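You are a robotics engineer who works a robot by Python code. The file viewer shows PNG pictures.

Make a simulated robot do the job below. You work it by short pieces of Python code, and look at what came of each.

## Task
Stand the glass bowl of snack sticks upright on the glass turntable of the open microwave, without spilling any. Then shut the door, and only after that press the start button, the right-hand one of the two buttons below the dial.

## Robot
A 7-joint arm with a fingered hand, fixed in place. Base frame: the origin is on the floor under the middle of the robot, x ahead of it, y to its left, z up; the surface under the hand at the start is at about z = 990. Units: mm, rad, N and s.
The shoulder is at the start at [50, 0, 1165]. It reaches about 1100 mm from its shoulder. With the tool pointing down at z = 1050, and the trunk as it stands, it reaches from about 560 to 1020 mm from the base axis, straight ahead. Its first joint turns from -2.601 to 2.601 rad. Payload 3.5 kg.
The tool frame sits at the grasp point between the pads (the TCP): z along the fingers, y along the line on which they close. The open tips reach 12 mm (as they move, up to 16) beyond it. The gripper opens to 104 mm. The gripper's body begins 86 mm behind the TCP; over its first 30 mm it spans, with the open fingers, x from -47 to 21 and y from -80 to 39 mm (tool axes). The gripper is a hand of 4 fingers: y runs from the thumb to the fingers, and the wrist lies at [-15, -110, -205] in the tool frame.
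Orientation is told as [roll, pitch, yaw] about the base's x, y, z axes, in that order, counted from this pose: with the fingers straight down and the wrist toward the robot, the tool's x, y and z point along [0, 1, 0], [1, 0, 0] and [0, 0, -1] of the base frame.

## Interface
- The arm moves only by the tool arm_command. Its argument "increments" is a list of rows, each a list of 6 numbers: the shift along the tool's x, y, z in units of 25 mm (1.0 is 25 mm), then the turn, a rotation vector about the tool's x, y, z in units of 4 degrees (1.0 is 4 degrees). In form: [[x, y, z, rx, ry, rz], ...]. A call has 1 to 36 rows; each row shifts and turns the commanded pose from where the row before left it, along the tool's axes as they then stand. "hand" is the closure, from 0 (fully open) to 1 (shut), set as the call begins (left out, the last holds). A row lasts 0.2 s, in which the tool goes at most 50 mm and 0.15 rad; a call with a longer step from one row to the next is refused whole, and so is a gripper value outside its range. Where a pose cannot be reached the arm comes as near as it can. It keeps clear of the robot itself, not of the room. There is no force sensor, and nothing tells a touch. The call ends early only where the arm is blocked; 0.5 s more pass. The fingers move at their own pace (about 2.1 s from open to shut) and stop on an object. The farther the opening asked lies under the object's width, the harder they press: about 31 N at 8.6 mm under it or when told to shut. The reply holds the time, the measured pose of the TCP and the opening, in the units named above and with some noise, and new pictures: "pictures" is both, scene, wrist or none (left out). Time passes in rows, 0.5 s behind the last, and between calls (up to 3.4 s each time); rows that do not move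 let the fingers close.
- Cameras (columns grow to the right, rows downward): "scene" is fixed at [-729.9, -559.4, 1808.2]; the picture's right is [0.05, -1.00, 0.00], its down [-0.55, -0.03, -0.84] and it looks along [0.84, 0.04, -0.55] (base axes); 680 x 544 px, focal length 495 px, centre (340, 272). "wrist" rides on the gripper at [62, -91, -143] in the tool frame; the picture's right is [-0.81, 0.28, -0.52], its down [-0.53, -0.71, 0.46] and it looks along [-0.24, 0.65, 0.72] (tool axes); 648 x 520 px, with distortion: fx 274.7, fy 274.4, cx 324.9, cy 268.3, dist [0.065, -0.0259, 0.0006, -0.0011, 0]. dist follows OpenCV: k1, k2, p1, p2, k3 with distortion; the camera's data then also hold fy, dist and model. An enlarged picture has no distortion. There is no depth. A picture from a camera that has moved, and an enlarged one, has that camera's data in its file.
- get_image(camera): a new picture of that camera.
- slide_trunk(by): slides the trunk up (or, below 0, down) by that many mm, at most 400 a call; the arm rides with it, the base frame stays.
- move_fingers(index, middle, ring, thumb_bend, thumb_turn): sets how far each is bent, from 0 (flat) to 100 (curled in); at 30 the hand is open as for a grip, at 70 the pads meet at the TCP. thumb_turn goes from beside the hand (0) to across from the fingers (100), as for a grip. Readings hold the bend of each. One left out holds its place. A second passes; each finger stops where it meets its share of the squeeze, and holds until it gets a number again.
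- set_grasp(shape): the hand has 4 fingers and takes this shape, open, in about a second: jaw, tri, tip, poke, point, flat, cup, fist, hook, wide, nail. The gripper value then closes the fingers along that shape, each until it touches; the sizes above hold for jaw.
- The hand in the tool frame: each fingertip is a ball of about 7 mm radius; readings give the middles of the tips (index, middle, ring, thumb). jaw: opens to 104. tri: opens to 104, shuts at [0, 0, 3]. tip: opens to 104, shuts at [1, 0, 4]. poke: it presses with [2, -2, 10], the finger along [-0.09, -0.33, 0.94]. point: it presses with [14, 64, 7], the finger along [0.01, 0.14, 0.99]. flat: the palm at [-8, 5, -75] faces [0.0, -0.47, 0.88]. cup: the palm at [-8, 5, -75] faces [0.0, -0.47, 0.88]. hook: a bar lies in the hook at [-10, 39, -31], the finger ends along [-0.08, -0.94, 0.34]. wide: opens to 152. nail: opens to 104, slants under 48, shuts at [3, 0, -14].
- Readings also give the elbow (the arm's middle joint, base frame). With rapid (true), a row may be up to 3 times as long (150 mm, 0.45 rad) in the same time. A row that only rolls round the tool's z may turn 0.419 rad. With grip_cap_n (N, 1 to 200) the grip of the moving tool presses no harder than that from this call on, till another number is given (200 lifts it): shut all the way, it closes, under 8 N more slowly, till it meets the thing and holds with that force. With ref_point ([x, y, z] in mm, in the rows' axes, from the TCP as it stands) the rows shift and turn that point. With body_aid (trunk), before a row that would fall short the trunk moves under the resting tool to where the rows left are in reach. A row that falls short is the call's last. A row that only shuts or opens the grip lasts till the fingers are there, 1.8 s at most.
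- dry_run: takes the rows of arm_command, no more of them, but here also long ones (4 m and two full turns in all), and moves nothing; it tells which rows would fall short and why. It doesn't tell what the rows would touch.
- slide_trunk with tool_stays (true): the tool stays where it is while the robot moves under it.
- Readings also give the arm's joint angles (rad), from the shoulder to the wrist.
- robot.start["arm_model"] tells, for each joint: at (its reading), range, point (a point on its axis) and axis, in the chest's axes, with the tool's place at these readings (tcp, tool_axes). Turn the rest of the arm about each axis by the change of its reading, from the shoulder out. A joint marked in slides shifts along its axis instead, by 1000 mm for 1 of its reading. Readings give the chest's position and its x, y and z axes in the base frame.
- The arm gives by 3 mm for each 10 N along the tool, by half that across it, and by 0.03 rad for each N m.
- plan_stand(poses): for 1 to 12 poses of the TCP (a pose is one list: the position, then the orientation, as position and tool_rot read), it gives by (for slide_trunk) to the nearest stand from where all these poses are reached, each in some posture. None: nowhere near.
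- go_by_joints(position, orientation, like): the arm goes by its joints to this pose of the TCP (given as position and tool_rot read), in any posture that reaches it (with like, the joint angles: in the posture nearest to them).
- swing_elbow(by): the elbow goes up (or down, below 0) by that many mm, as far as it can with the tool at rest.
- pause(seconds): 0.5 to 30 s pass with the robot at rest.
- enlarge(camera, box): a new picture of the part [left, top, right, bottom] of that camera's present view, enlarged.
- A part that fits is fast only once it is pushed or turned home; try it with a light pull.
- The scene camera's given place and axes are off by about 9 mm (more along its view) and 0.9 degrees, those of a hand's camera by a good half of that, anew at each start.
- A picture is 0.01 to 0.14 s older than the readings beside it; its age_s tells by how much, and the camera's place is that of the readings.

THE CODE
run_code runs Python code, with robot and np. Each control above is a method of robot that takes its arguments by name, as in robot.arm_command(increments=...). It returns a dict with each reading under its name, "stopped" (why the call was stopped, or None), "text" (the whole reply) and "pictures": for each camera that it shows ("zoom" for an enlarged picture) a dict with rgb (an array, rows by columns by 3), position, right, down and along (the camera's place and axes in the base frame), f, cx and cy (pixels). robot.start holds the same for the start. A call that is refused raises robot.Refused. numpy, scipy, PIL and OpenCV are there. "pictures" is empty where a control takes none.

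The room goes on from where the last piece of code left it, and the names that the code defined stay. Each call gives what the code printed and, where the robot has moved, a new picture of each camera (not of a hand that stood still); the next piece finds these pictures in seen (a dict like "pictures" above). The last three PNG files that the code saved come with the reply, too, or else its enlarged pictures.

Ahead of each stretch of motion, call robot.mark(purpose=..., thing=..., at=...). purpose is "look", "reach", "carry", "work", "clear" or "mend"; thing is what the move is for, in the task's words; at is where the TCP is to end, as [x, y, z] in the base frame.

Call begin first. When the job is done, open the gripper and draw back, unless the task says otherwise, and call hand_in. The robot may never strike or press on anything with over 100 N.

Request:
begin()

```text
The code runs in /workdir/runs/start0.
time_s: 0.0
position: [470.3, -314.2, 1331.7]
tool_rot: [-0.001, -0.001, 0.001]
finger_gap: 103.5
shape: jaw
bend: [30.0, 30.0, 30.0, 30.0, 97.0]
fingertips: [[6.2, 58.3, 3.1], [-11.4, 59.4, 4.1], [-27.5, 58.1, -0.3], [0.6, -58.5, 2.2]]
joint angles: [0.815, 2.26, 0.093, 0.093, 0.463, -1.761, -0.609]
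elbow: [308.8, -275.5, 1471.3]
trunk travel left (down, up): [-650.0, 60.0]
chest position: [-1.0, -0.5, 1164.7]
chest axes: [[1.0, 0.0002, 0.0006], [-0.0002, 1.0, 0.0001], [-0.0006, -0.0001, 1.0]]
at 0 s; pictures: scene, wrist
```

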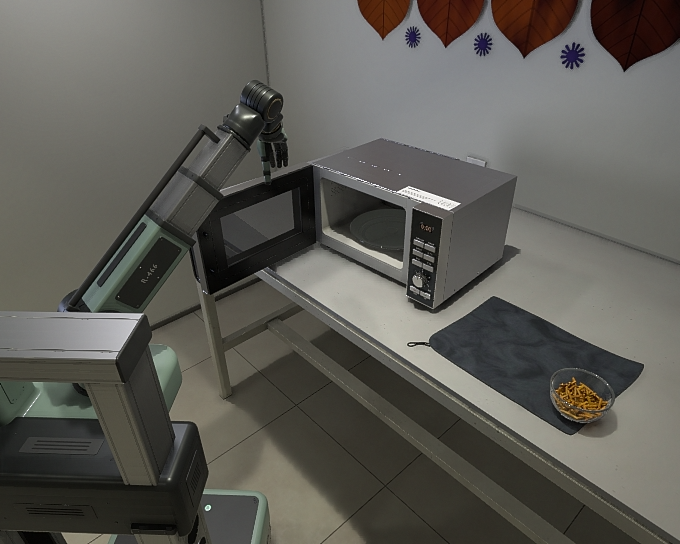

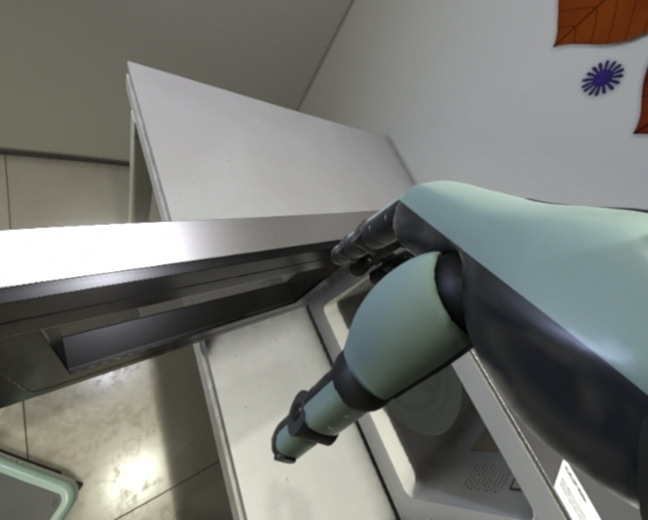

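```python
import json
s=robot.start
for k,v in s.items():
    if k!='pictures': print(k, v if k!='text' else '')
for c,p in s['pictures'].items():
    print(c,{k:v for k,v in p.items() if k!='rgb'})
from PIL import Image
z1=robot.enlarge(camera='scene',box=[530,345,635,445])
z2=robot.enlarge(camera='scene',box=[290,120,530,320])
z3=robot.enlarge(camera='scene',box=[385,200,475,320])
print({k:v for k,v in z1['pictures']['zoom'].items() if k!='rgb'})
```

```text
stopped None
text 
time_s 0.0
position [470.3, -314.2, 1331.7]
tool_rot [-0.001, -0.001, 0.001]
finger_gap 103.5
shape jaw
bend [30.0, 30.0, 30.0, 30.0, 97.0]
fingertips [[6.2, 58.3, 3.1], [-11.4, 59.4, 4.1], [-27.5, 58.1, -0.3], [0.6, -58.5, 2.2]]
joint angles [0.815, 2.26, 0.093, 0.093, 0.463, -1.761, -0.609]
elbow [308.8, -275.5, 1471.3]
trunk travel left (down, up) [-650.0, 60.0]
chest position [-1.0, -0.5, 1164.7]
chest axes [[1.0, 0.0002, 0.0006], [-0.0002, 1.0, 0.0001], [-0.0006, -0.0001, 1.0]]
arm_model {'at': [0.81524, 2.25985, 0.0932, 0.0932, 0.46234, -1.76139, -0.60999], 'range': [[-2.56563, 2.56563], [0.66323, 2.40855], [0.0, 0.24435], [0.0, 0.24435], [-2.86234, 2.86234], [-2.00713, 2.00713], [-3.00197, 3.00197]], 'point': [[50.7, 0.1, -129.4], [50.8, 0.1, 0.6], [248.4, -209.5, 237.7], [308.3, -273.1, 309.6], [308.3, -273.1, 309.6], [361.3, -329.3, 373.1], [400.3, -329.3, 321.2]], 'axis': [[-0.0006, -0.0001, -1.0], [-0.7279, -0.6857, 0.0005], [0.5297, -0.5618, 0.6355], [0.5297, -0.5618, 0.6355], [0.5297, -0.5618, 0.6355], [-0.4573, -0.8201, -0.3439], [0.6011, -0.0001, -0.7991]], 'slides': [False, False, True, True, False, False, False], 'tcp': [471.6, -314.3, 167.8], 'tool_axes': [[-0.0006, 1.0, -0.0005], [1.0, 0.0006, -0.0008], [-0.0008, -0.0005, -1.0]]}
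scene {'position': array([-729.9, -559.4, 1808.2]), 'right': array([ 0.0487, -0.9988,  0.    ]), 'down': array([-0.548 , -0.0267, -0.8361]), 'along': array([ 0.8351,  0.0408, -0.5486]), 'f': 494.8, 'cx': 340.0, 'cy': 272.0, 'age_s': 0.042}
wrist {'position': array([ 379.2, -253. , 1476. ]), 'right': array([ 0.2751, -0.811 ,  0.5163]), 'down': array([-0.7138, -0.5321, -0.4554]), 'along': array([ 0.6441, -0.2433, -0.7253]), 'f': 274.7, 'cx': 324.9, 'cy': 268.3, 'fy': 274.4, 'dist': array([ 0.065 , -0.0259,  0.0006, -0.0011,  0.    ]), 'model': 'radial', 'age_s': 0.039}
{'position': array([-729.9, -559.4, 1808.2]), 'right': array([ 0.0487, -0.9988,  0.    ]), 'down': array([-0.548 , -0.0267, -0.8361]), 'along': array([ 0.8351,  0.0408, -0.5486]), 'f': 2691.6, 'cx': -979.2, 'cy': -397.1, 'age_s': 0.042}
at 0 s; pictures: 002_zoom.png, 003_zoom.png, 004_zoom.png
```

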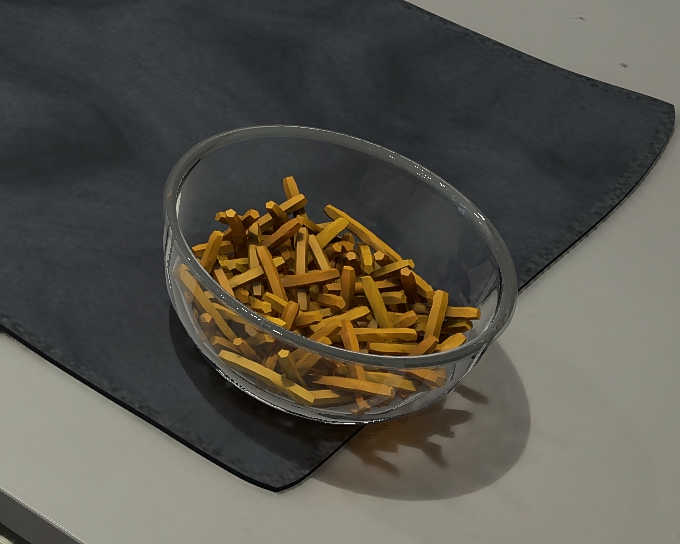

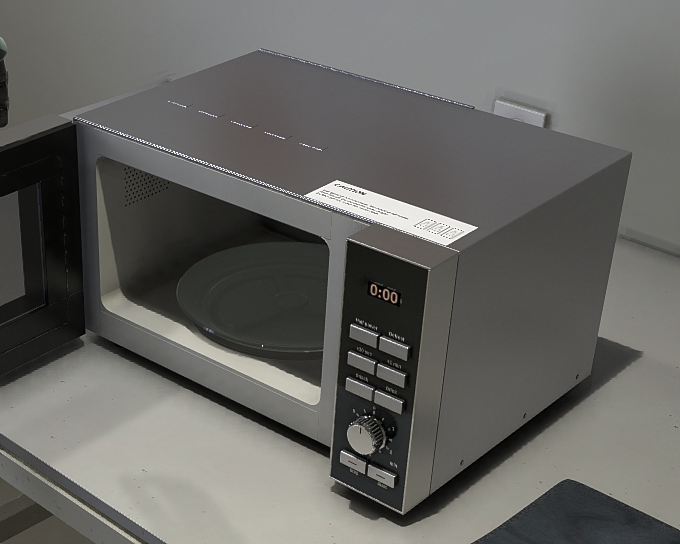

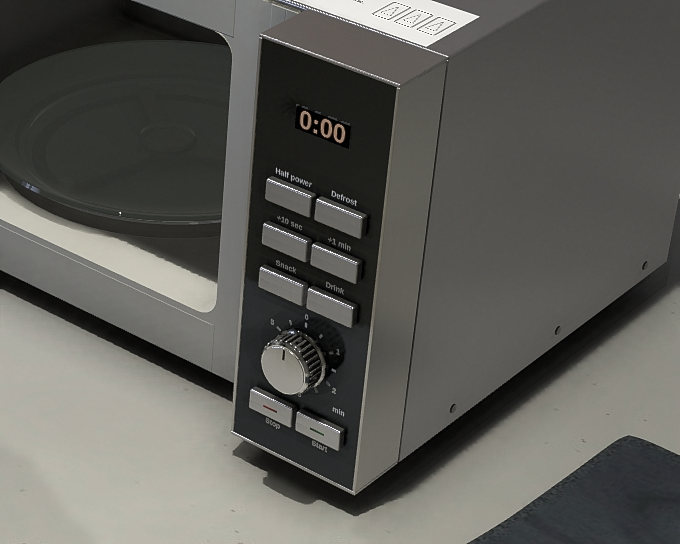

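```python
import numpy as np, cv2
from scipy.spatial.transform import Rotation as Rot
np.set_printoptions(precision=1,suppress=True)
def ray(p,u,v):
    if 'dist' in p:
        K=np.array([[p['f'],0,p['cx']],[0,p.get('fy',p['f']),p['cy']],[0,0,1.]])
        x,y=cv2.undistortPoints(np.array([[[u,v]]],float),K,np.array(p['dist'],float))[0,0]
    else:
        x=(u-p['cx'])/p['f']; y=(v-p['cy'])/p['f']
    d=np.array(p['along'])+x*np.array(p['right'])+y*np.array(p['down'])
    return np.array(p['position'],float), d/np.linalg.norm(d)
def onz(p,u,v,z):
    o,d=ray(p,u,v); return o+d*(z-o[2])/d[2]
def onplane(p,u,v,P,n):
    o,d=ray(p,u,v); n=np.array(n,float); return o+d*((np.array(P)-o)@n)/(d@n)
def proj(p,X):
    X=np.atleast_2d(np.array(X,float))-p['position']
    c=np.stack([X@p['right'],X@p['down'],X@p['along']],1)
    x=c[:,0]/c[:,2]; y=c[:,1]/c[:,2]
    if 'dist' in p:
        k1,k2,p1,p2,k3=p['dist']; r2=x*x+y*y; s=1+k1*r2+k2*r2*r2+k3*r2**3
        x,y=x*s+2*p1*x*y+p2*(r2+2*x*x), y*s+p1*(r2+2*y*y)+2*p2*x*y
    return np.stack([p['cx']+p['f']*x,p['cy']+p.get('fy',p['f'])*y],1)
def tri(obs):
    A=np.zeros((3,3));b=np.zeros(3);L=[]
    for p,u,v in obs:
        o,d=ray(p,u,v);M=np.eye(3)-np.outer(d,d);A+=M;b+=M@o;L.append((M,o))
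    X=np.linalg.solve(A,b)
    return X,[round(float(np.linalg.norm(M@(X-o))),1) for M,o in L]
Z1=z1['pictures']['zoom'];Z2=z2['pictures']['zoom'];Z3=z3['pictures']['zoom']
S0=s['pictures']['scene'];W0=s['pictures']['wrist']
Z4=robot.enlarge(camera='scene',box=[175,140,335,300])['pictures']['zoom']
Z5=robot.enlarge(camera='scene',box=[300,160,430,290])['pictures']['zoom']
Z6=robot.enlarge(camera='wrist',box=[250,230,648,520])['pictures']['zoom']
for n,(u,v) in dict(mat_front=(277,492),bowl=(320,380)).items(): print(n,onz(Z1,u,v,990))
for n,(u,v) in dict(panel_br=(403,514),panel_bl=(331,478),back_r=(591,375),hinge_b=(85,335)).items(): print(n,onz(Z2,u,v,1000),onz(Z2,u,v,1005))
for u,v in [(265,268),(400,350),(680,520),(660,527),(510,208),(680,264)]: print((u,v),onz(S0,u,v,990))
```

```text
mat_front [ -58.5 -990.1  990. ]
bowl [   -4.5 -1024.4   990. ]
panel_br [ 332.5 -756.8 1000. ] [ 325.9 -755.6 1005. ]
panel_bl [ 389.4 -690.  1000. ] [ 382.5 -689.2 1005. ]
back_r [ 605.  -999.9 1000. ] [ 596.7 -997.2 1005. ]
hinge_b [ 668.1 -413.4 1000. ] [ 659.4 -414.3 1005. ]
(265, 268) [ 526.7 -268.9  990. ]
(400, 350) [ 177.5 -661.   990. ]
(680, 520) [ -227.7 -1116.5   990. ]
(660, 527) [ -241.9 -1076.4   990. ]
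(510, 208) [  984.2 -1114.7   990. ]
(680, 264) [  611.8 -1545.8   990. ]
at 0 s; pictures: 005_zoom.png, 006_zoom.png, 007_zoom.png
```

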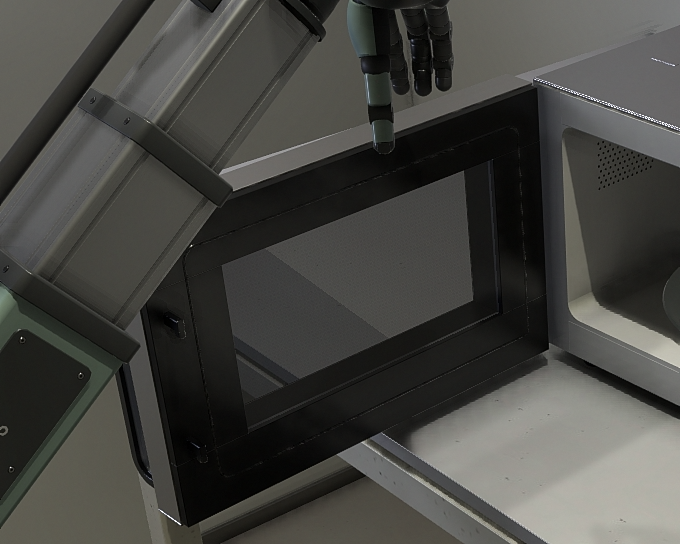

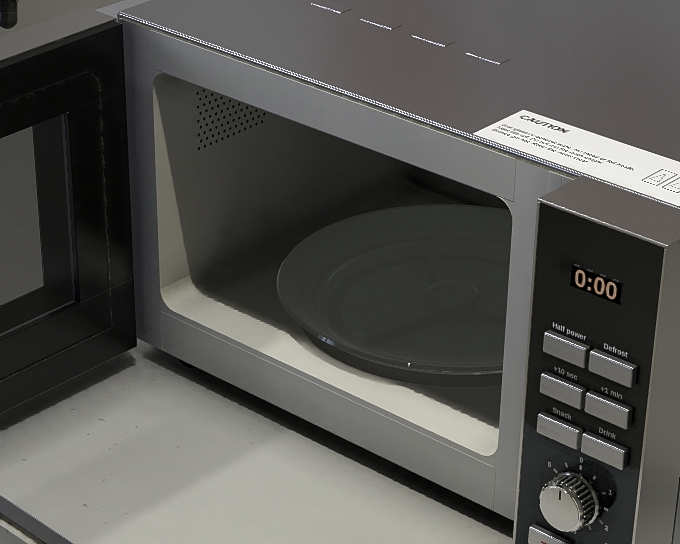

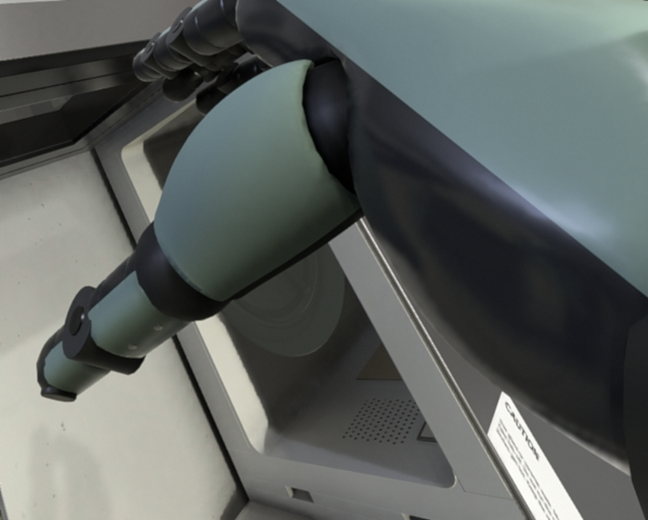

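```python
print('hinge_b',tri([(Z5,137,340),(Z6,92,146)]))
print('label fl',tri([(Z5,474,134),(Z6,487,434)]))
print('label bl',tri([(Z5,521,110),(Z6,502,391)]))
print('cav bl',tri([(Z5,162,302),(Z6,121,150)]))
print('cav br',tri([(Z5,496,455),(Z6,258,453)]))
print('cav tr',tri([(Z5,509,202),(Z6,454,486)]))
print('thumb tip', proj(Z4,[470.3-58.5,-314.2+0.6,1331.7-2.2]), proj(Z4,[470.3+58.3,-314.2+6.2,1331.7-3.1]), proj(Z4,[470.3+59.4,-314.2-11.4,1331.7-4.1]),proj(Z4,[470.3+58.1,-314.2-27.5,1331.7+0.3]))
print('wrist', proj(Z6,[470.3-58.5,-314.2+0.6,1331.7-2.2]), proj(Z6,[470.3+58.3,-314.2+6.2,1331.7-3.1]))
Z7=robot.enlarge(camera='scene',box=[225,75,335,195])['pictures']['zoom']
Z8=robot.enlarge(camera='scene',box=[0,60,340,340])['pictures']['zoom']
Z9=robot.enlarge(camera='wrist',box=[0,150,400,470])['pictures']['zoom']
```

```text
hinge_b (array([ 698.6, -408.9,  987.9]), [2.8, 2.8])
label fl (array([ 476.5, -650.7, 1273. ]), [1.5, 1.5])
label bl (array([ 512. , -682.1, 1273.9]), [0.9, 0.9])
cav bl (array([ 687.7, -431.6, 1029.5]), [1.5, 1.5])
cav br (array([ 449.8, -675.6, 1046.6]), [3.5, 3.5])
cav tr (array([ 449.7, -672.3, 1236.6]), [1.4, 1.4])
thumb tip [[368.4 130.5]] [[387.9  73.6]] [[410.4  74.7]] [[430.1  70.3]]
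wrist [[ 66.8 329.1]] [[142.9  65.7]]
at 0 s; pictures: 008_zoom.png, 009_zoom.png, 010_zoom.png
```

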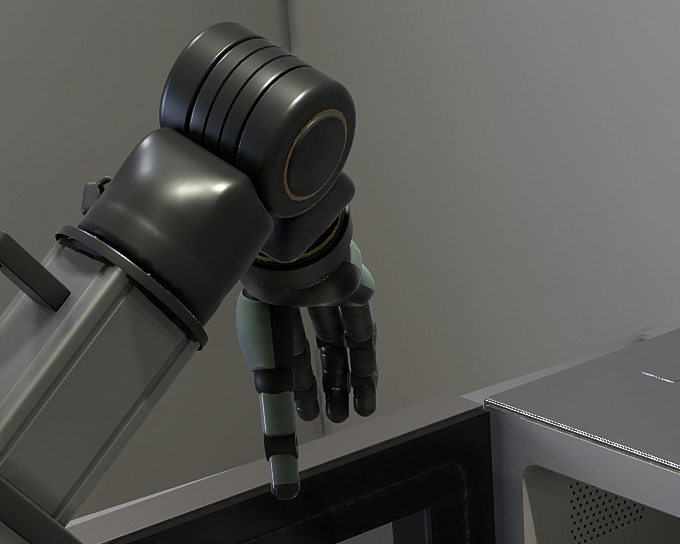

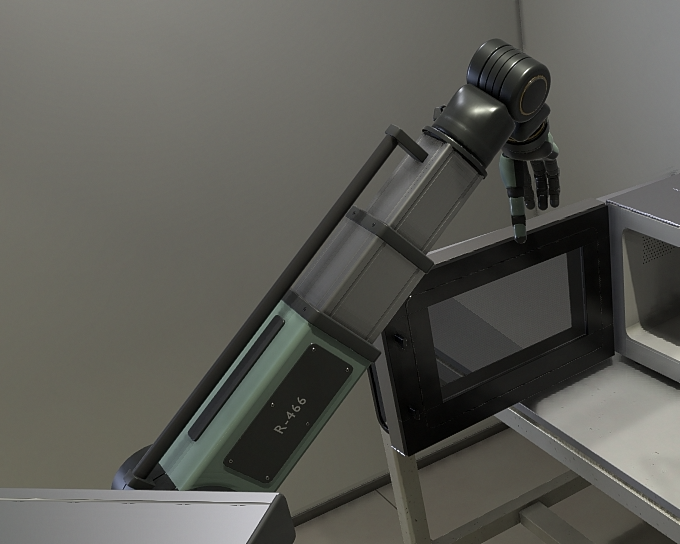

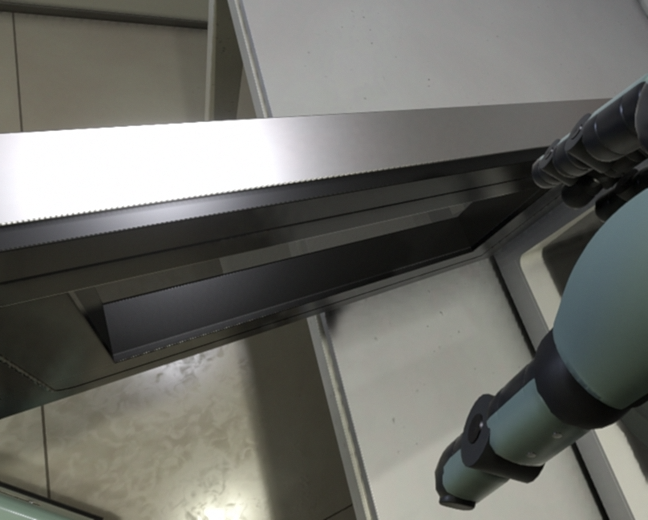

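```python
from scipy.optimize import least_squares
def adj(p,dr,dt=(0,0,0)):
    q=dict(p);R=Rot.from_rotvec(dr).as_matrix()
    for k in('right','down','along'): q[k]=R@np.array(p[k],float)
    q['position']=np.array(p['position'],float)+np.array(dt);return q
def show(p,name,pts=(),lines=(),box=None,sc=2,gain=1.0,gamma=1.0):
    im=(255*np.clip(gain*(p['rgb']/255.)**gamma,0,1)).astype(np.uint8)
    x0,y0=0,0
    if box is not None:
        x0,y0,x1,y1=box; im=im[y0:y1,x0:x1]
    im=cv2.resize(im,None,fx=sc,fy=sc,interpolation=cv2.INTER_CUBIC).copy()
    f=lambda q:(int(round((q[0]-x0+.5)*sc-.5)),int(round((q[1]-y0+.5)*sc-.5)))
    for L in lines:
        for a,b in zip(L[:-1],L[1:]): cv2.line(im,f(a),f(b),(0,255,0),1)
    for q in pts: cv2.circle(im,f(q),2,(255,0,0),-1)
    Image.fromarray(im).save(name)
tips0=np.array([[470.3+58.3,-314.2+6.2,1331.7-3.1],[470.3+59.4,-314.2-11.4,1331.7-4.1],[470.3+58.1,-314.2-27.5,1331.7+0.3],[470.3-58.5,-314.2+0.6,1331.7-2.2]])
obs7=np.array([[308,409],[337,409],[364,404],[286,488]])
print(proj(Z7,tips0))
r=least_squares(lambda x:np.r_[(proj(adj(Z7,x[:3],x[3:]),tips0)-obs7).ravel()/3,x[:3]/0.01,x[3:]/6],np.zeros(6))
print(r.x[:3]*57.3,r.x[3:],r.fun[:8]*3); cS=r.x
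A=lambda p:adj(p,cS[:3],cS[3:])
show(Z1,'a.png',box=(140,100,540,440),sc=3,gamma=0.7)
show(Z4,'b.png',sc=2,gamma=0.6)
show(Z7,'c.png',pts=proj(A(Z7),tips0),box=(200,250,440,520),sc=3,gamma=0.6)
```

```text
[[290.5 392.8]
 [320.6 394.3]
 [346.8 388.4]
 [264.6 468.7]]
[ 0.4 -0.2  0.2] [0.6 3.  2.7] [ 0.5  0.2  1.4  1.6  0.6  0.6 -2.7 -2.6]
at 0 s; pictures: a.png, b.png, c.png
```

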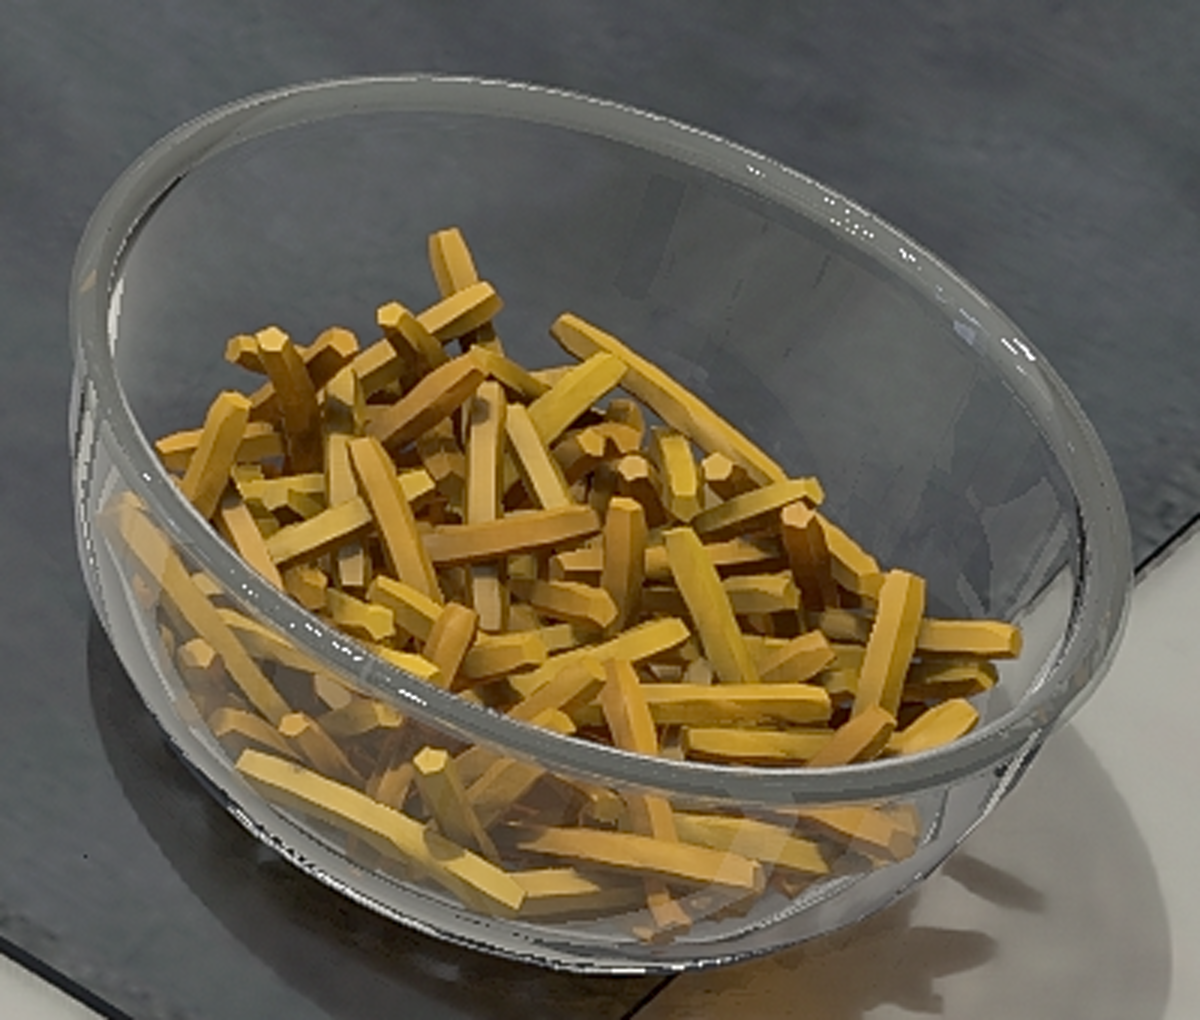

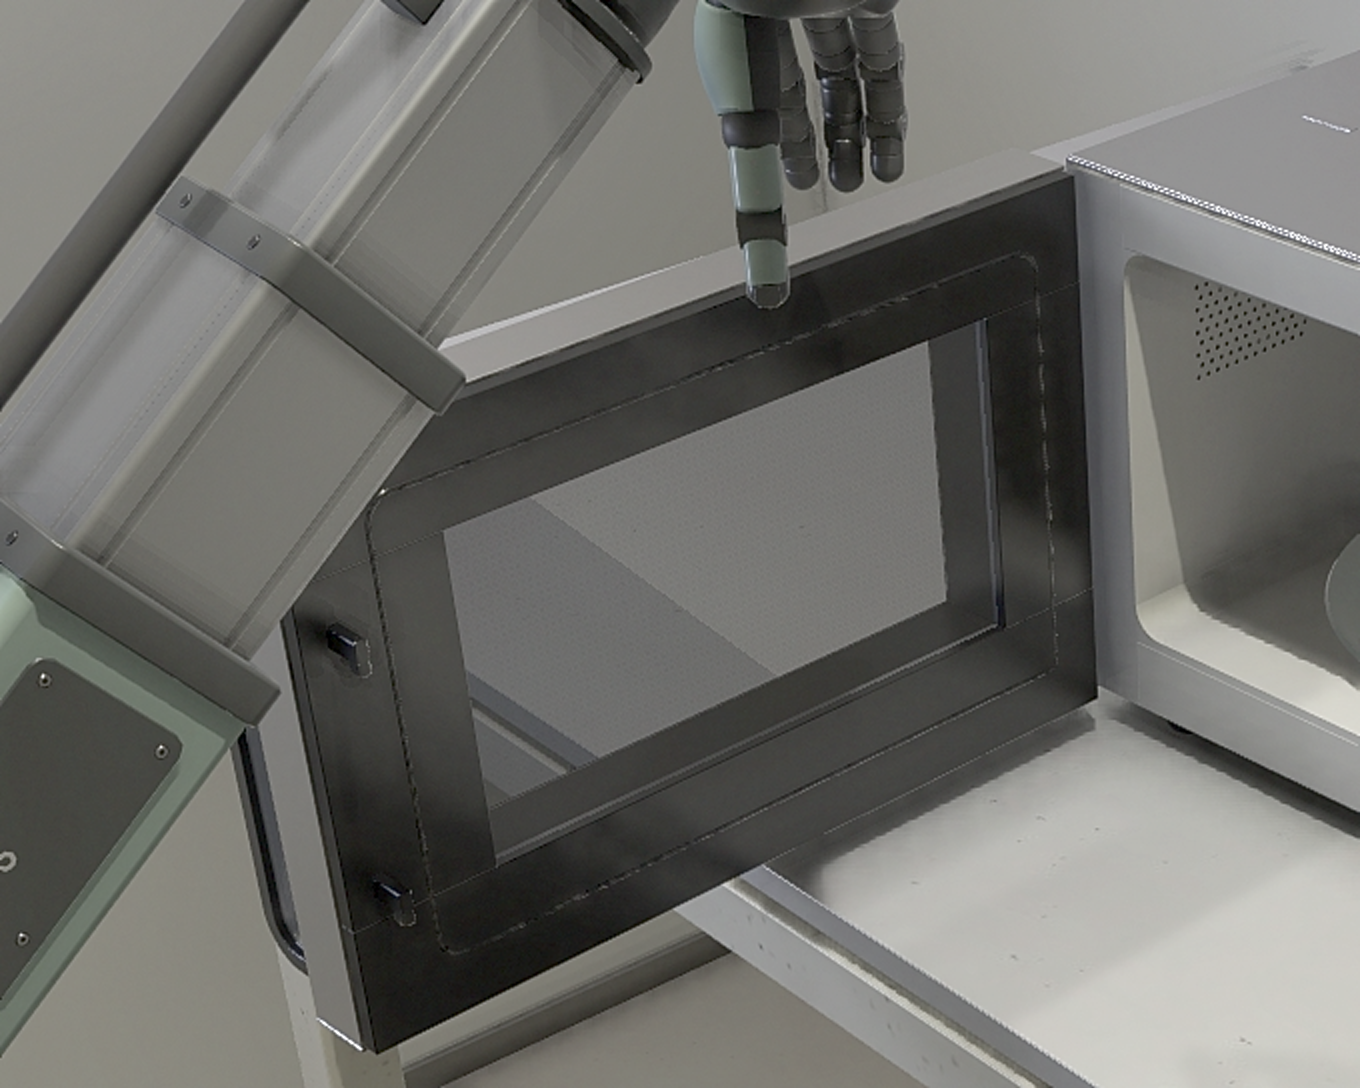

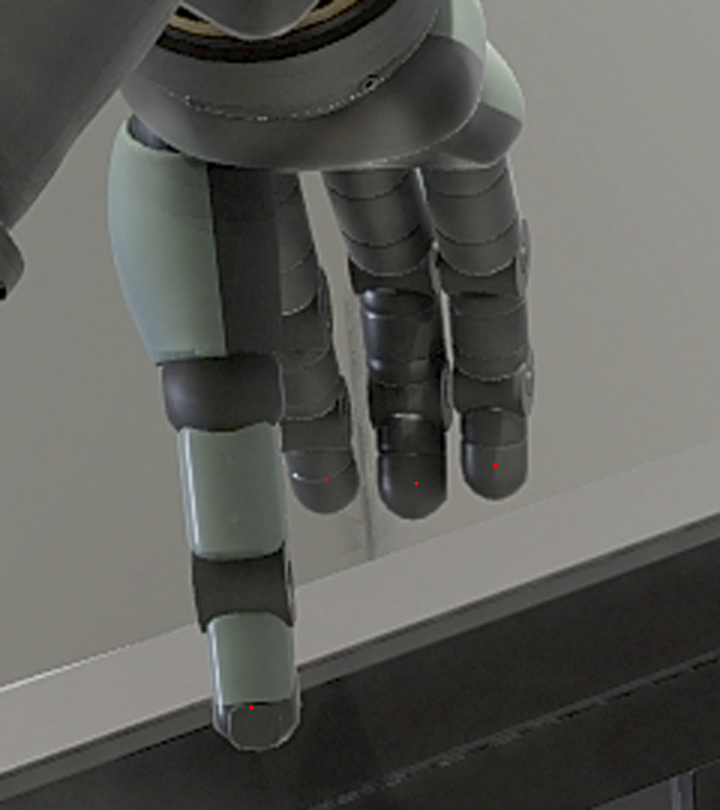

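```python
rim=np.array([(72,310),(100,212),(180,128),(300,84),(420,72),(560,90),(700,127),(850,195),(1000,305),(1090,425),(1134,570),(1110,670),(1050,735),(950,785),(820,803),(700,795),(560,762),(400,705),(250,612),(130,490),(85,400)])/3+[140,100]
sil=np.array([(70,450),(85,560),(130,670),(200,770),(300,860),(450,935),(600,972),(700,970),(850,930),(950,865),(1020,780)])/3+[140,100]
def fitc(P):
    r=least_squares(lambda x:np.hypot(P[:,0]-x[0],P[:,1]-x[1])-x[2],[*P[:,:2].mean(0),70]);return r.x,r.fun
for zr in (1045,1055,1065,1075):
    P=np.array([onz(A(Z1),u,v,zr) for u,v in rim]);c,f=fitc(P);print(zr,c,f.std())
    prof=[]
    for z in np.arange(zr-5,zr-85,-8):
        Q=np.array([onz(A(Z1),u,v,z) for u,v in sil]);prof.append((zr-z,round(np.hypot(*(Q[:,:2]-c[:2]).T).min(),1)))
    print(prof)
for n,o in dict(hinge_b=[(Z5,137,340),(Z6,92,146)],lfl=[(Z5,474,134),(Z6,487,434)],lbl=[(Z5,521,110),(Z6,502,391)],cbl=[(Z5,162,302),(Z6,121,150)],cbr=[(Z5,496,455),(Z6,258,453)],ctr=[(Z5,509,202),(Z6,454,486)]).items():
    print(n,tri([(A(o[0][0]),*o[0][1:]),o[1]]))
for zt in (1268,1273,1278):
    T=[onz(A(Z2),u,v,zt) for u,v in [(75,120),(459,252),(632,153),(260,50),(431,268),(347,238)]];print(zt,np.array(T))
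for zb in (995,1000,1005):
    print(zb,[onz(A(Z4),u,v,zb) for u,v in [(188,526.5),(549,349.5),(159,509)]],[onz(A(Z2),u,v,zb) for u,v in [(403,514),(331,478),(591,375),(430,495)]])
```

```text
1045 [   23.5 -1014.9    62.6] 0.6695385900030177
[(np.int64(5), np.float64(62.6)), (np.int64(13), np.float64(59.8)), (np.int64(21), np.float64(58.2)), (np.int64(29), np.float64(56.4)), (np.int64(37), np.float64(53.2)), (np.int64(45), np.float64(48.6)), (np.int64(53), np.float64(42.0)), (np.int64(61), np.float64(33.8)), (np.int64(69), np.float64(25.8)), (np.int64(77), np.float64(17.8))]
1055 [   13.7 -1008.9    61.8] 0.6607968588949148
[(np.int64(5), np.float64(61.8)), (np.int64(13), np.float64(59.0)), (np.int64(21), np.float64(57.3)), (np.int64(29), np.float64(55.7)), (np.int64(37), np.float64(52.4)), (np.int64(45), np.float64(47.6)), (np.int64(53), np.float64(40.7)), (np.int64(61), np.float64(32.6)), (np.int64(69), np.float64(24.5)), (np.int64(77), np.float64(16.6))]
1065 [    3.9 -1002.9    60.9] 0.6520551277867691
[(np.int64(5), np.float64(60.9)), (np.int64(13), np.float64(58.2)), (np.int64(21), np.float64(56.5)), (np.int64(29), np.float64(54.8)), (np.int64(37), np.float64(51.5)), (np.int64(45), np.float64(46.5)), (np.int64(53), np.float64(39.5)), (np.int64(61), np.float64(31.3)), (np.int64(69), np.float64(23.3)), (np.int64(77), np.float64(15.4))]
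1075 [  -6.  -997.    60.1] 0.6433133966786552
[(np.int64(5), np.float64(60.1)), (np.int64(13), np.float64(57.4)), (np.int64(21), np.float64(55.7)), (np.int64(29), np.float64(53.9)), (np.int64(37), np.float64(50.5)), (np.int64(45), np.float64(45.4)), (np.int64(53), np.float64(38.2)), (np.int64(61), np.float64(30.1)), (np.int64(69), np.float64(22.0)), (np.int64(77), np.float64(14.2))]
hinge_b (array([ 682.9, -399.9, 1009.6]), [0.5, 0.5])
lfl (array([ 474.1, -639.4, 1280.5]), [0.3, 0.3])
lbl (array([ 508.9, -670.4, 1281.4]), [1.0, 1.0])
cbl (array([ 672.5, -422. , 1050. ]), [0.1, 0.1])
cbr (array([ 447.7, -663.7, 1057.9]), [2.8, 2.8])
ctr (array([ 448.1, -660.9, 1244.4]), [2.6, 2.6])
1268 [[ 700.5 -395.2 1268. ]
 [ 384.1 -775.2 1268. ]
 [ 626.1 -988.5 1268. ]
 [ 952.4 -605.1 1268. ]
 [ 351.1 -746.1 1268. ]
 [ 409.4 -676.2 1268. ]]
1273 [[ 687.3 -396.6 1273. ]
 [ 373.9 -773.2 1273. ]
 [ 613.6 -984.5 1273. ]
 [ 936.9 -604.6 1273. ]
 [ 341.1 -744.4 1273. ]
 [ 398.9 -675.1 1273. ]]
1278 [[ 674.2 -398.1 1278. ]
 [ 363.6 -771.2 1278. ]
 [ 601.1 -980.5 1278. ]
 [ 921.4 -604.2 1278. ]
 [ 331.2 -742.6 1278. ]
 [ 388.4 -674.  1278. ]]
995 [array([ 389.8, -125. ,  995. ]), array([ 698.9, -398.3,  995. ]), array([413.8, -93.5, 995. ])] [array([ 351.1, -747.6,  995. ]), array([ 409.5, -679.8,  995. ]), array([ 627.3, -992.8,  995. ]), array([ 384.3, -778.3,  995. ])]
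1000 [array([ 382.9, -127.6, 1000. ]), array([ 690.1, -399.3, 1000. ]), array([ 406.8,  -96.3, 1000. ])] [array([ 344.5, -746.4, 1000. ]), array([ 402.5, -679. , 1000. ]), array([ 618.9, -990.1, 1000. ]), array([ 377.4, -776.9, 1000. ])]
1005 [array([ 376.1, -130.3, 1005. ]), array([ 681.4, -400.3, 1005. ]), array([ 399.8,  -99.2, 1005. ])] [array([ 337.9, -745.3, 1005. ]), array([ 395.6, -678.3, 1005. ]), array([ 610.6, -987.4, 1005. ]), array([ 370.6, -775.6, 1005. ])]
at 0 s; pictures: none, as the robot has not moved
```

```python
from scipy.interpolate import CubicSpline, PchipInterpolator
R0=np.array([[0,1,0],[1,0,0],[0,0,-1.]]).T
def Rrpy(rpy): return Rot.from_euler('xyz',rpy).as_matrix()@R0
def Ryt(yaw,th,roll=0): return Rrpy([np.radians(roll),-np.radians(th),np.radians(yaw)])
def rpy(R): return Rot.from_matrix(R@R0.T).as_euler('xyz')
cmd=[np.array(s['position'],float),Rrpy(s['tool_rot'])]
def rows_from(poses,start=None):
    p,R=start or cmd;out=[]
    for q,Q in poses:
        out.append([*(R.T@(q-p)/25),*(np.degrees(Rot.from_matrix(R.T@Q).as_rotvec())/4)]);p,R=q,Q
    return [[float(v) for v in r] for r in out]
def path(wps,vmax=40,wmax=6.5,ramp=3,n=None):
    """wps: rows of x,y,z,yaw,theta,roll (deg), the present commanded pose is put first"""
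    e=np.degrees(rpy(cmd[1]));W=np.array([[*cmd[0],e[2],-e[1],e[0]]]+[list(w)+[0]*(6-len(w)) for w in wps],float)
    d=np.maximum(np.linalg.norm(np.diff(W[:,:3],axis=0),axis=1)/vmax,np.linalg.norm(np.diff(W[:,3:],axis=0),axis=1)/wmax)
    t=np.r_[0,np.cumsum(d)];sp=PchipInterpolator(t,W) if len(W)>2 else (lambda x:W[0]+np.outer(x/t[-1],W[1]-W[0]))
    tt=np.linspace(0,t[-1],600);X=sp(tt)
    c=np.r_[0,np.cumsum(np.maximum(np.linalg.norm(np.diff(X[:,:3],axis=0),axis=1)/vmax,np.linalg.norm(np.diff(X[:,3:],axis=0),axis=1)/wmax))]
    if n is None:
        n=1
        while True:
            v=np.array([min(1,(i+1)/(ramp+1),(n-i)/(ramp+1)) for i in range(n)])
            if v.sum()>=c[-1]: break
            n+=1
    v=np.array([min(1,(i+1)/(ramp+1),(n-i)/(ramp+1)) for i in range(n)])
    X=sp(np.interp(np.cumsum(v)/v.sum()*c[-1],c,tt))
    return [(x[:3].copy(),Ryt(*x[3:])) for x in X]
log=[]
def rd(r):
    print({k:r[k] for k in('time_s','stopped','position','finger_gap','bend','fingertips','joint angles','chest position') if k in r},'ypr',np.degrees(r['tool_rot'])[::-1])
    print('cmd',cmd[0],np.degrees(rpy(cmd[1]))[::-1])
def go(poses,**kw):
    r=robot.arm_command(increments=rows_from(poses),**kw)
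    cmd[0],cmd[1]=poses[-1][0].copy(),poses[-1][1].copy();log.append(r);rd(r);return r
def pol(az,r): return [50+r*np.cos(np.radians(az)),r*np.sin(np.radians(az))]
def wrist(p,R): return p+R@np.array([-15,-110,-205.])
print('turntable',[onz(A(Z5),453,293,z) for z in (1055,1062,1070)])
P1=path([[*pol(-55,570),1335,-32,10],[*pol(-75,700),1290,-68,22],[*pol(-91.5,890),1170,-91.5,30]],vmax=46,wmax=7.5)
print(len(P1))
for p,R in P1: print(p,wrist(p,R),round(np.linalg.norm(wrist(p,R)-[50,0,1165])))
print(robot.dry_run(increments=rows_from(P1))['text'])
```

```text
turntable [array([ 686.7, -645.5, 1055. ]), array([ 673.5, -644.6, 1062. ]), array([ 658.6, -643.7, 1070. ])]
21
[ 466.  -321.7 1332.2] [ 353.6 -333.3 1536.1] 584
[ 457.3 -336.8 1333. ] [ 340.7 -341.4 1534.8] 581
[ 443.6 -360.  1333.9] [ 321.7 -353.3 1532.5] 578
[ 424.3 -391.9 1334.6] [ 297.2 -368.7 1528.7] 574
[ 403.7 -425.  1334.9] [ 273.7 -384.1 1524.1] 571
[ 381.7 -459.5 1335. ] [ 251.4 -400.  1518.9] 571
[ 358.6 -495.2 1333.7] [ 230.8 -416.4 1512. ] 571
[ 335.  -531.3 1328.8] [ 212.4 -433.3 1501.2] 572
[ 311.  -567.1 1321.4] [ 196.3 -450.9 1487.8] 574
[ 286.7 -602.3 1312.4] [ 181.7 -469.7 1472.8] 577
[ 261.8 -636.8 1302.4] [ 167.8 -490.  1457.2] 582
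[ 235.8 -670.4 1291.8] [ 153.1 -512.  1441.5] 591
[ 209.  -703.  1280.6] [ 137.1 -535.2 1425.8] 602
[ 181.7 -734.6 1267.6] [ 121.2 -558.9 1408.3] 614
[ 154.2 -765.2 1252.8] [ 104.8 -582.8 1389.3] 627
[ 126.4 -794.8 1236.5] [  87.7 -607.  1369.2] 642
[  98.3 -823.2 1218.9] [  69.5 -631.3 1348.1] 658
[  69.9 -850.6 1200.1] [  49.8 -655.6 1326.2] 675
[  48.4 -870.5 1185.3] [  33.9 -673.7 1309.5] 689
[  34.  -883.4 1175.2] [  22.7 -685.7 1298.2] 699
[  26.7 -889.7 1170. ] [  16.9 -691.6 1292.5] 704
every row is in reach
fingertips at the last pose, as now bent (base frame): [[31.0, -941.0, 1198.0], [14.0, -942.0, 1197.0], [-3.0, -940.0, 1201.0], [28.0, -839.0, 1140.0]]
at 0 s; pictures: scene, wrist
```

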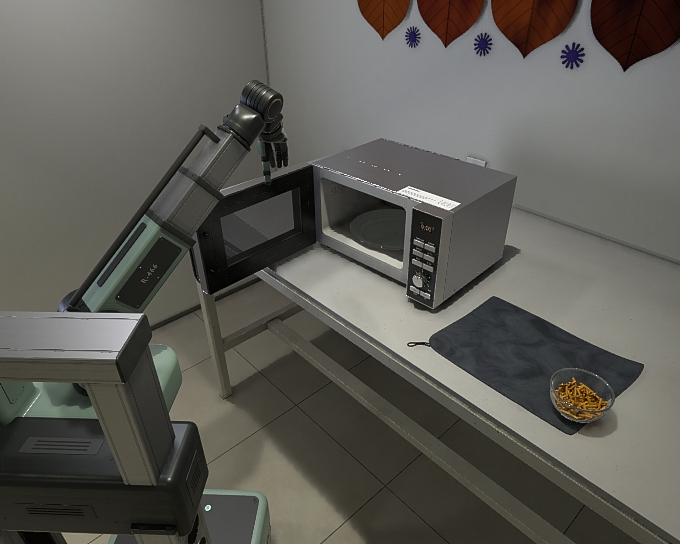

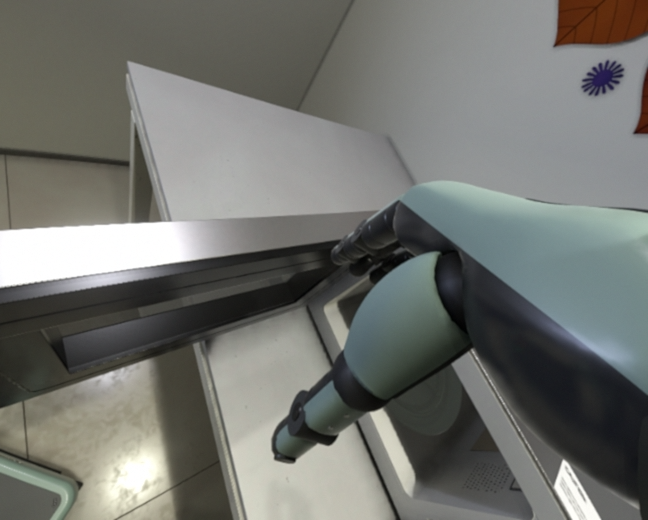

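```python
P1=path([[*pol(-55,565),1337,-32,10],[*pol(-76,695),1292,-68,22],[*pol(-91.5,900),1150,-91.5,30]],vmax=46,wmax=7.5)
robot.mark(purpose='reach',thing='glass bowl of snack sticks',at=[22,-953,1030])
r1=go(P1,hand=0.62,pictures='both')
W1=r1['pictures']['wrist'];S1=r1['pictures']['scene']
def tips(r):
    return np.array(r['position'])+np.array(r['fingertips'])@Rrpy(r['tool_rot']).T
print(tips(r1),proj(A(S1),tips(r1)))
Z10=robot.enlarge(camera='scene',box=[440,225,640,435])['pictures']['zoom']
```

```text
{'time_s': 5.8, 'stopped': None, 'position': [26.6, -898.6, 1151.2], 'finger_gap': 40.1, 'bend': [55.0, 55.0, 54.0, 54.0, 100.0], 'fingertips': [[5.5, 26.9, 3.6], [-10.8, 26.5, 3.9], [-27.6, 28.1, 0.2], [0.0, -27.4, 3.4]], 'joint angles': [1.614, 1.726, 0.154, 0.154, 0.024, -0.557, -0.031], 'chest position': [-0.7, -1.3, 1164.5]} ypr [-91.6 -30.   -0.1]
cmd [  26.4 -899.7 1150. ] [-91.5 -30.    0. ]
[[  31.4 -923.8 1161.5]
 [  15.1 -923.2 1161.1]
 [  -1.7 -922.2 1165.1]
 [  27.2 -876.6 1134.5]] [[548.7 342.5]
 [550.8 348.2]
 [553.5 352.6]
 [522.2 353.5]]
at 6 s; pictures: scene, wrist, 014_zoom.png
```

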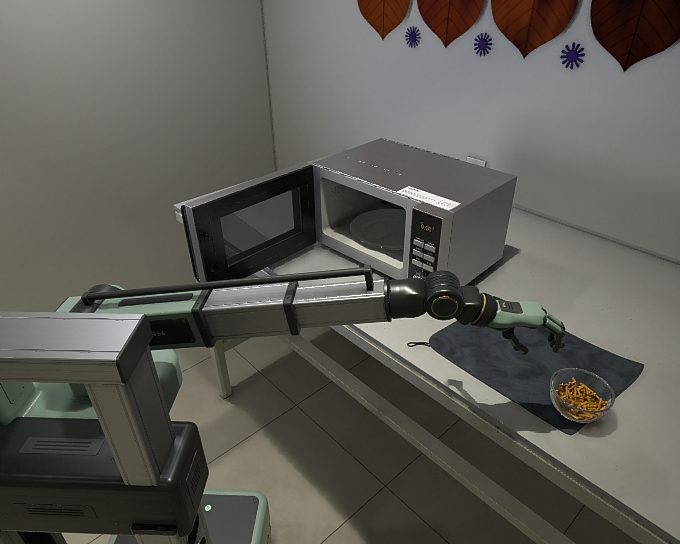

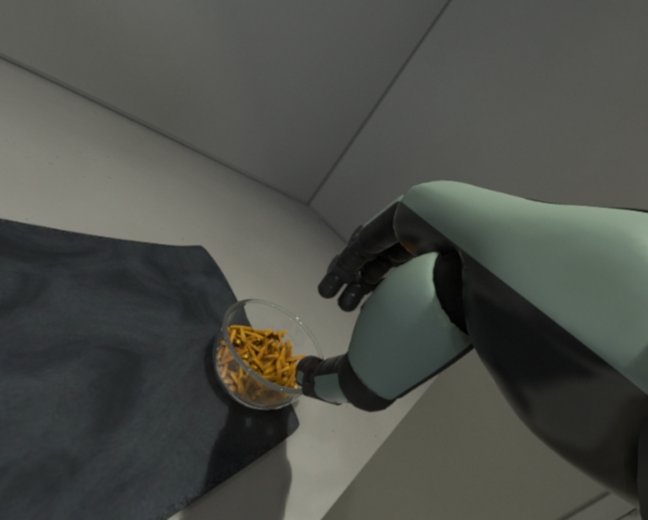

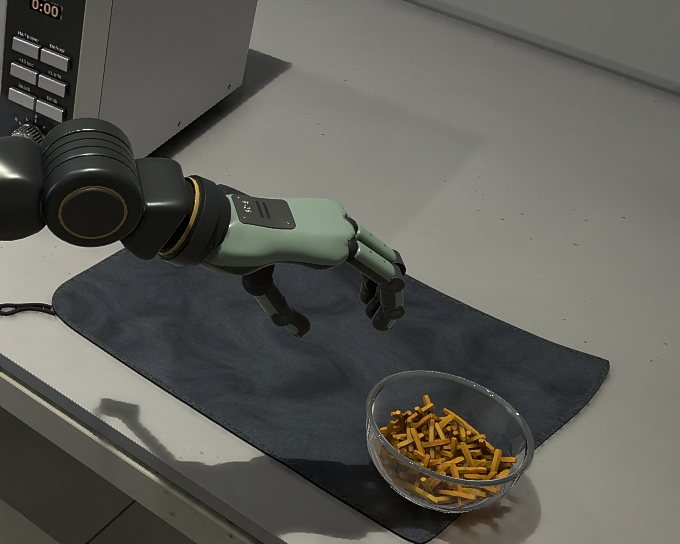

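```python
Z11=robot.enlarge(camera='scene',box=[470,275,590,371])['pictures']['zoom']
Z12=robot.enlarge(camera='wrist',box=[190,270,370,415])['pictures']['zoom']
Z13=robot.enlarge(camera='scene',box=[160,150,340,300])['pictures']['zoom']
show(Z11,'a.png',pts=proj(A(Z11),tips(r1)),sc=2,gamma=0.55)
show(Z12,'b.png',pts=proj(Z12,tips(r1)),sc=2,gamma=0.7)
show(Z13,'c.png',sc=2,gamma=0.6)
print(proj(A(Z11),tips(r1)),proj(Z12,tips(r1)))
```

```text
[[445.9 382.6]
 [457.9 415. ]
 [472.9 439.5]
 [295.5 444.8]] [[499.4  69.6]
 [563.7 113.7]
 [641.4 142.6]
 [438.5 340.6]]
at 6 s; pictures: a.png, b.png, c.png
```

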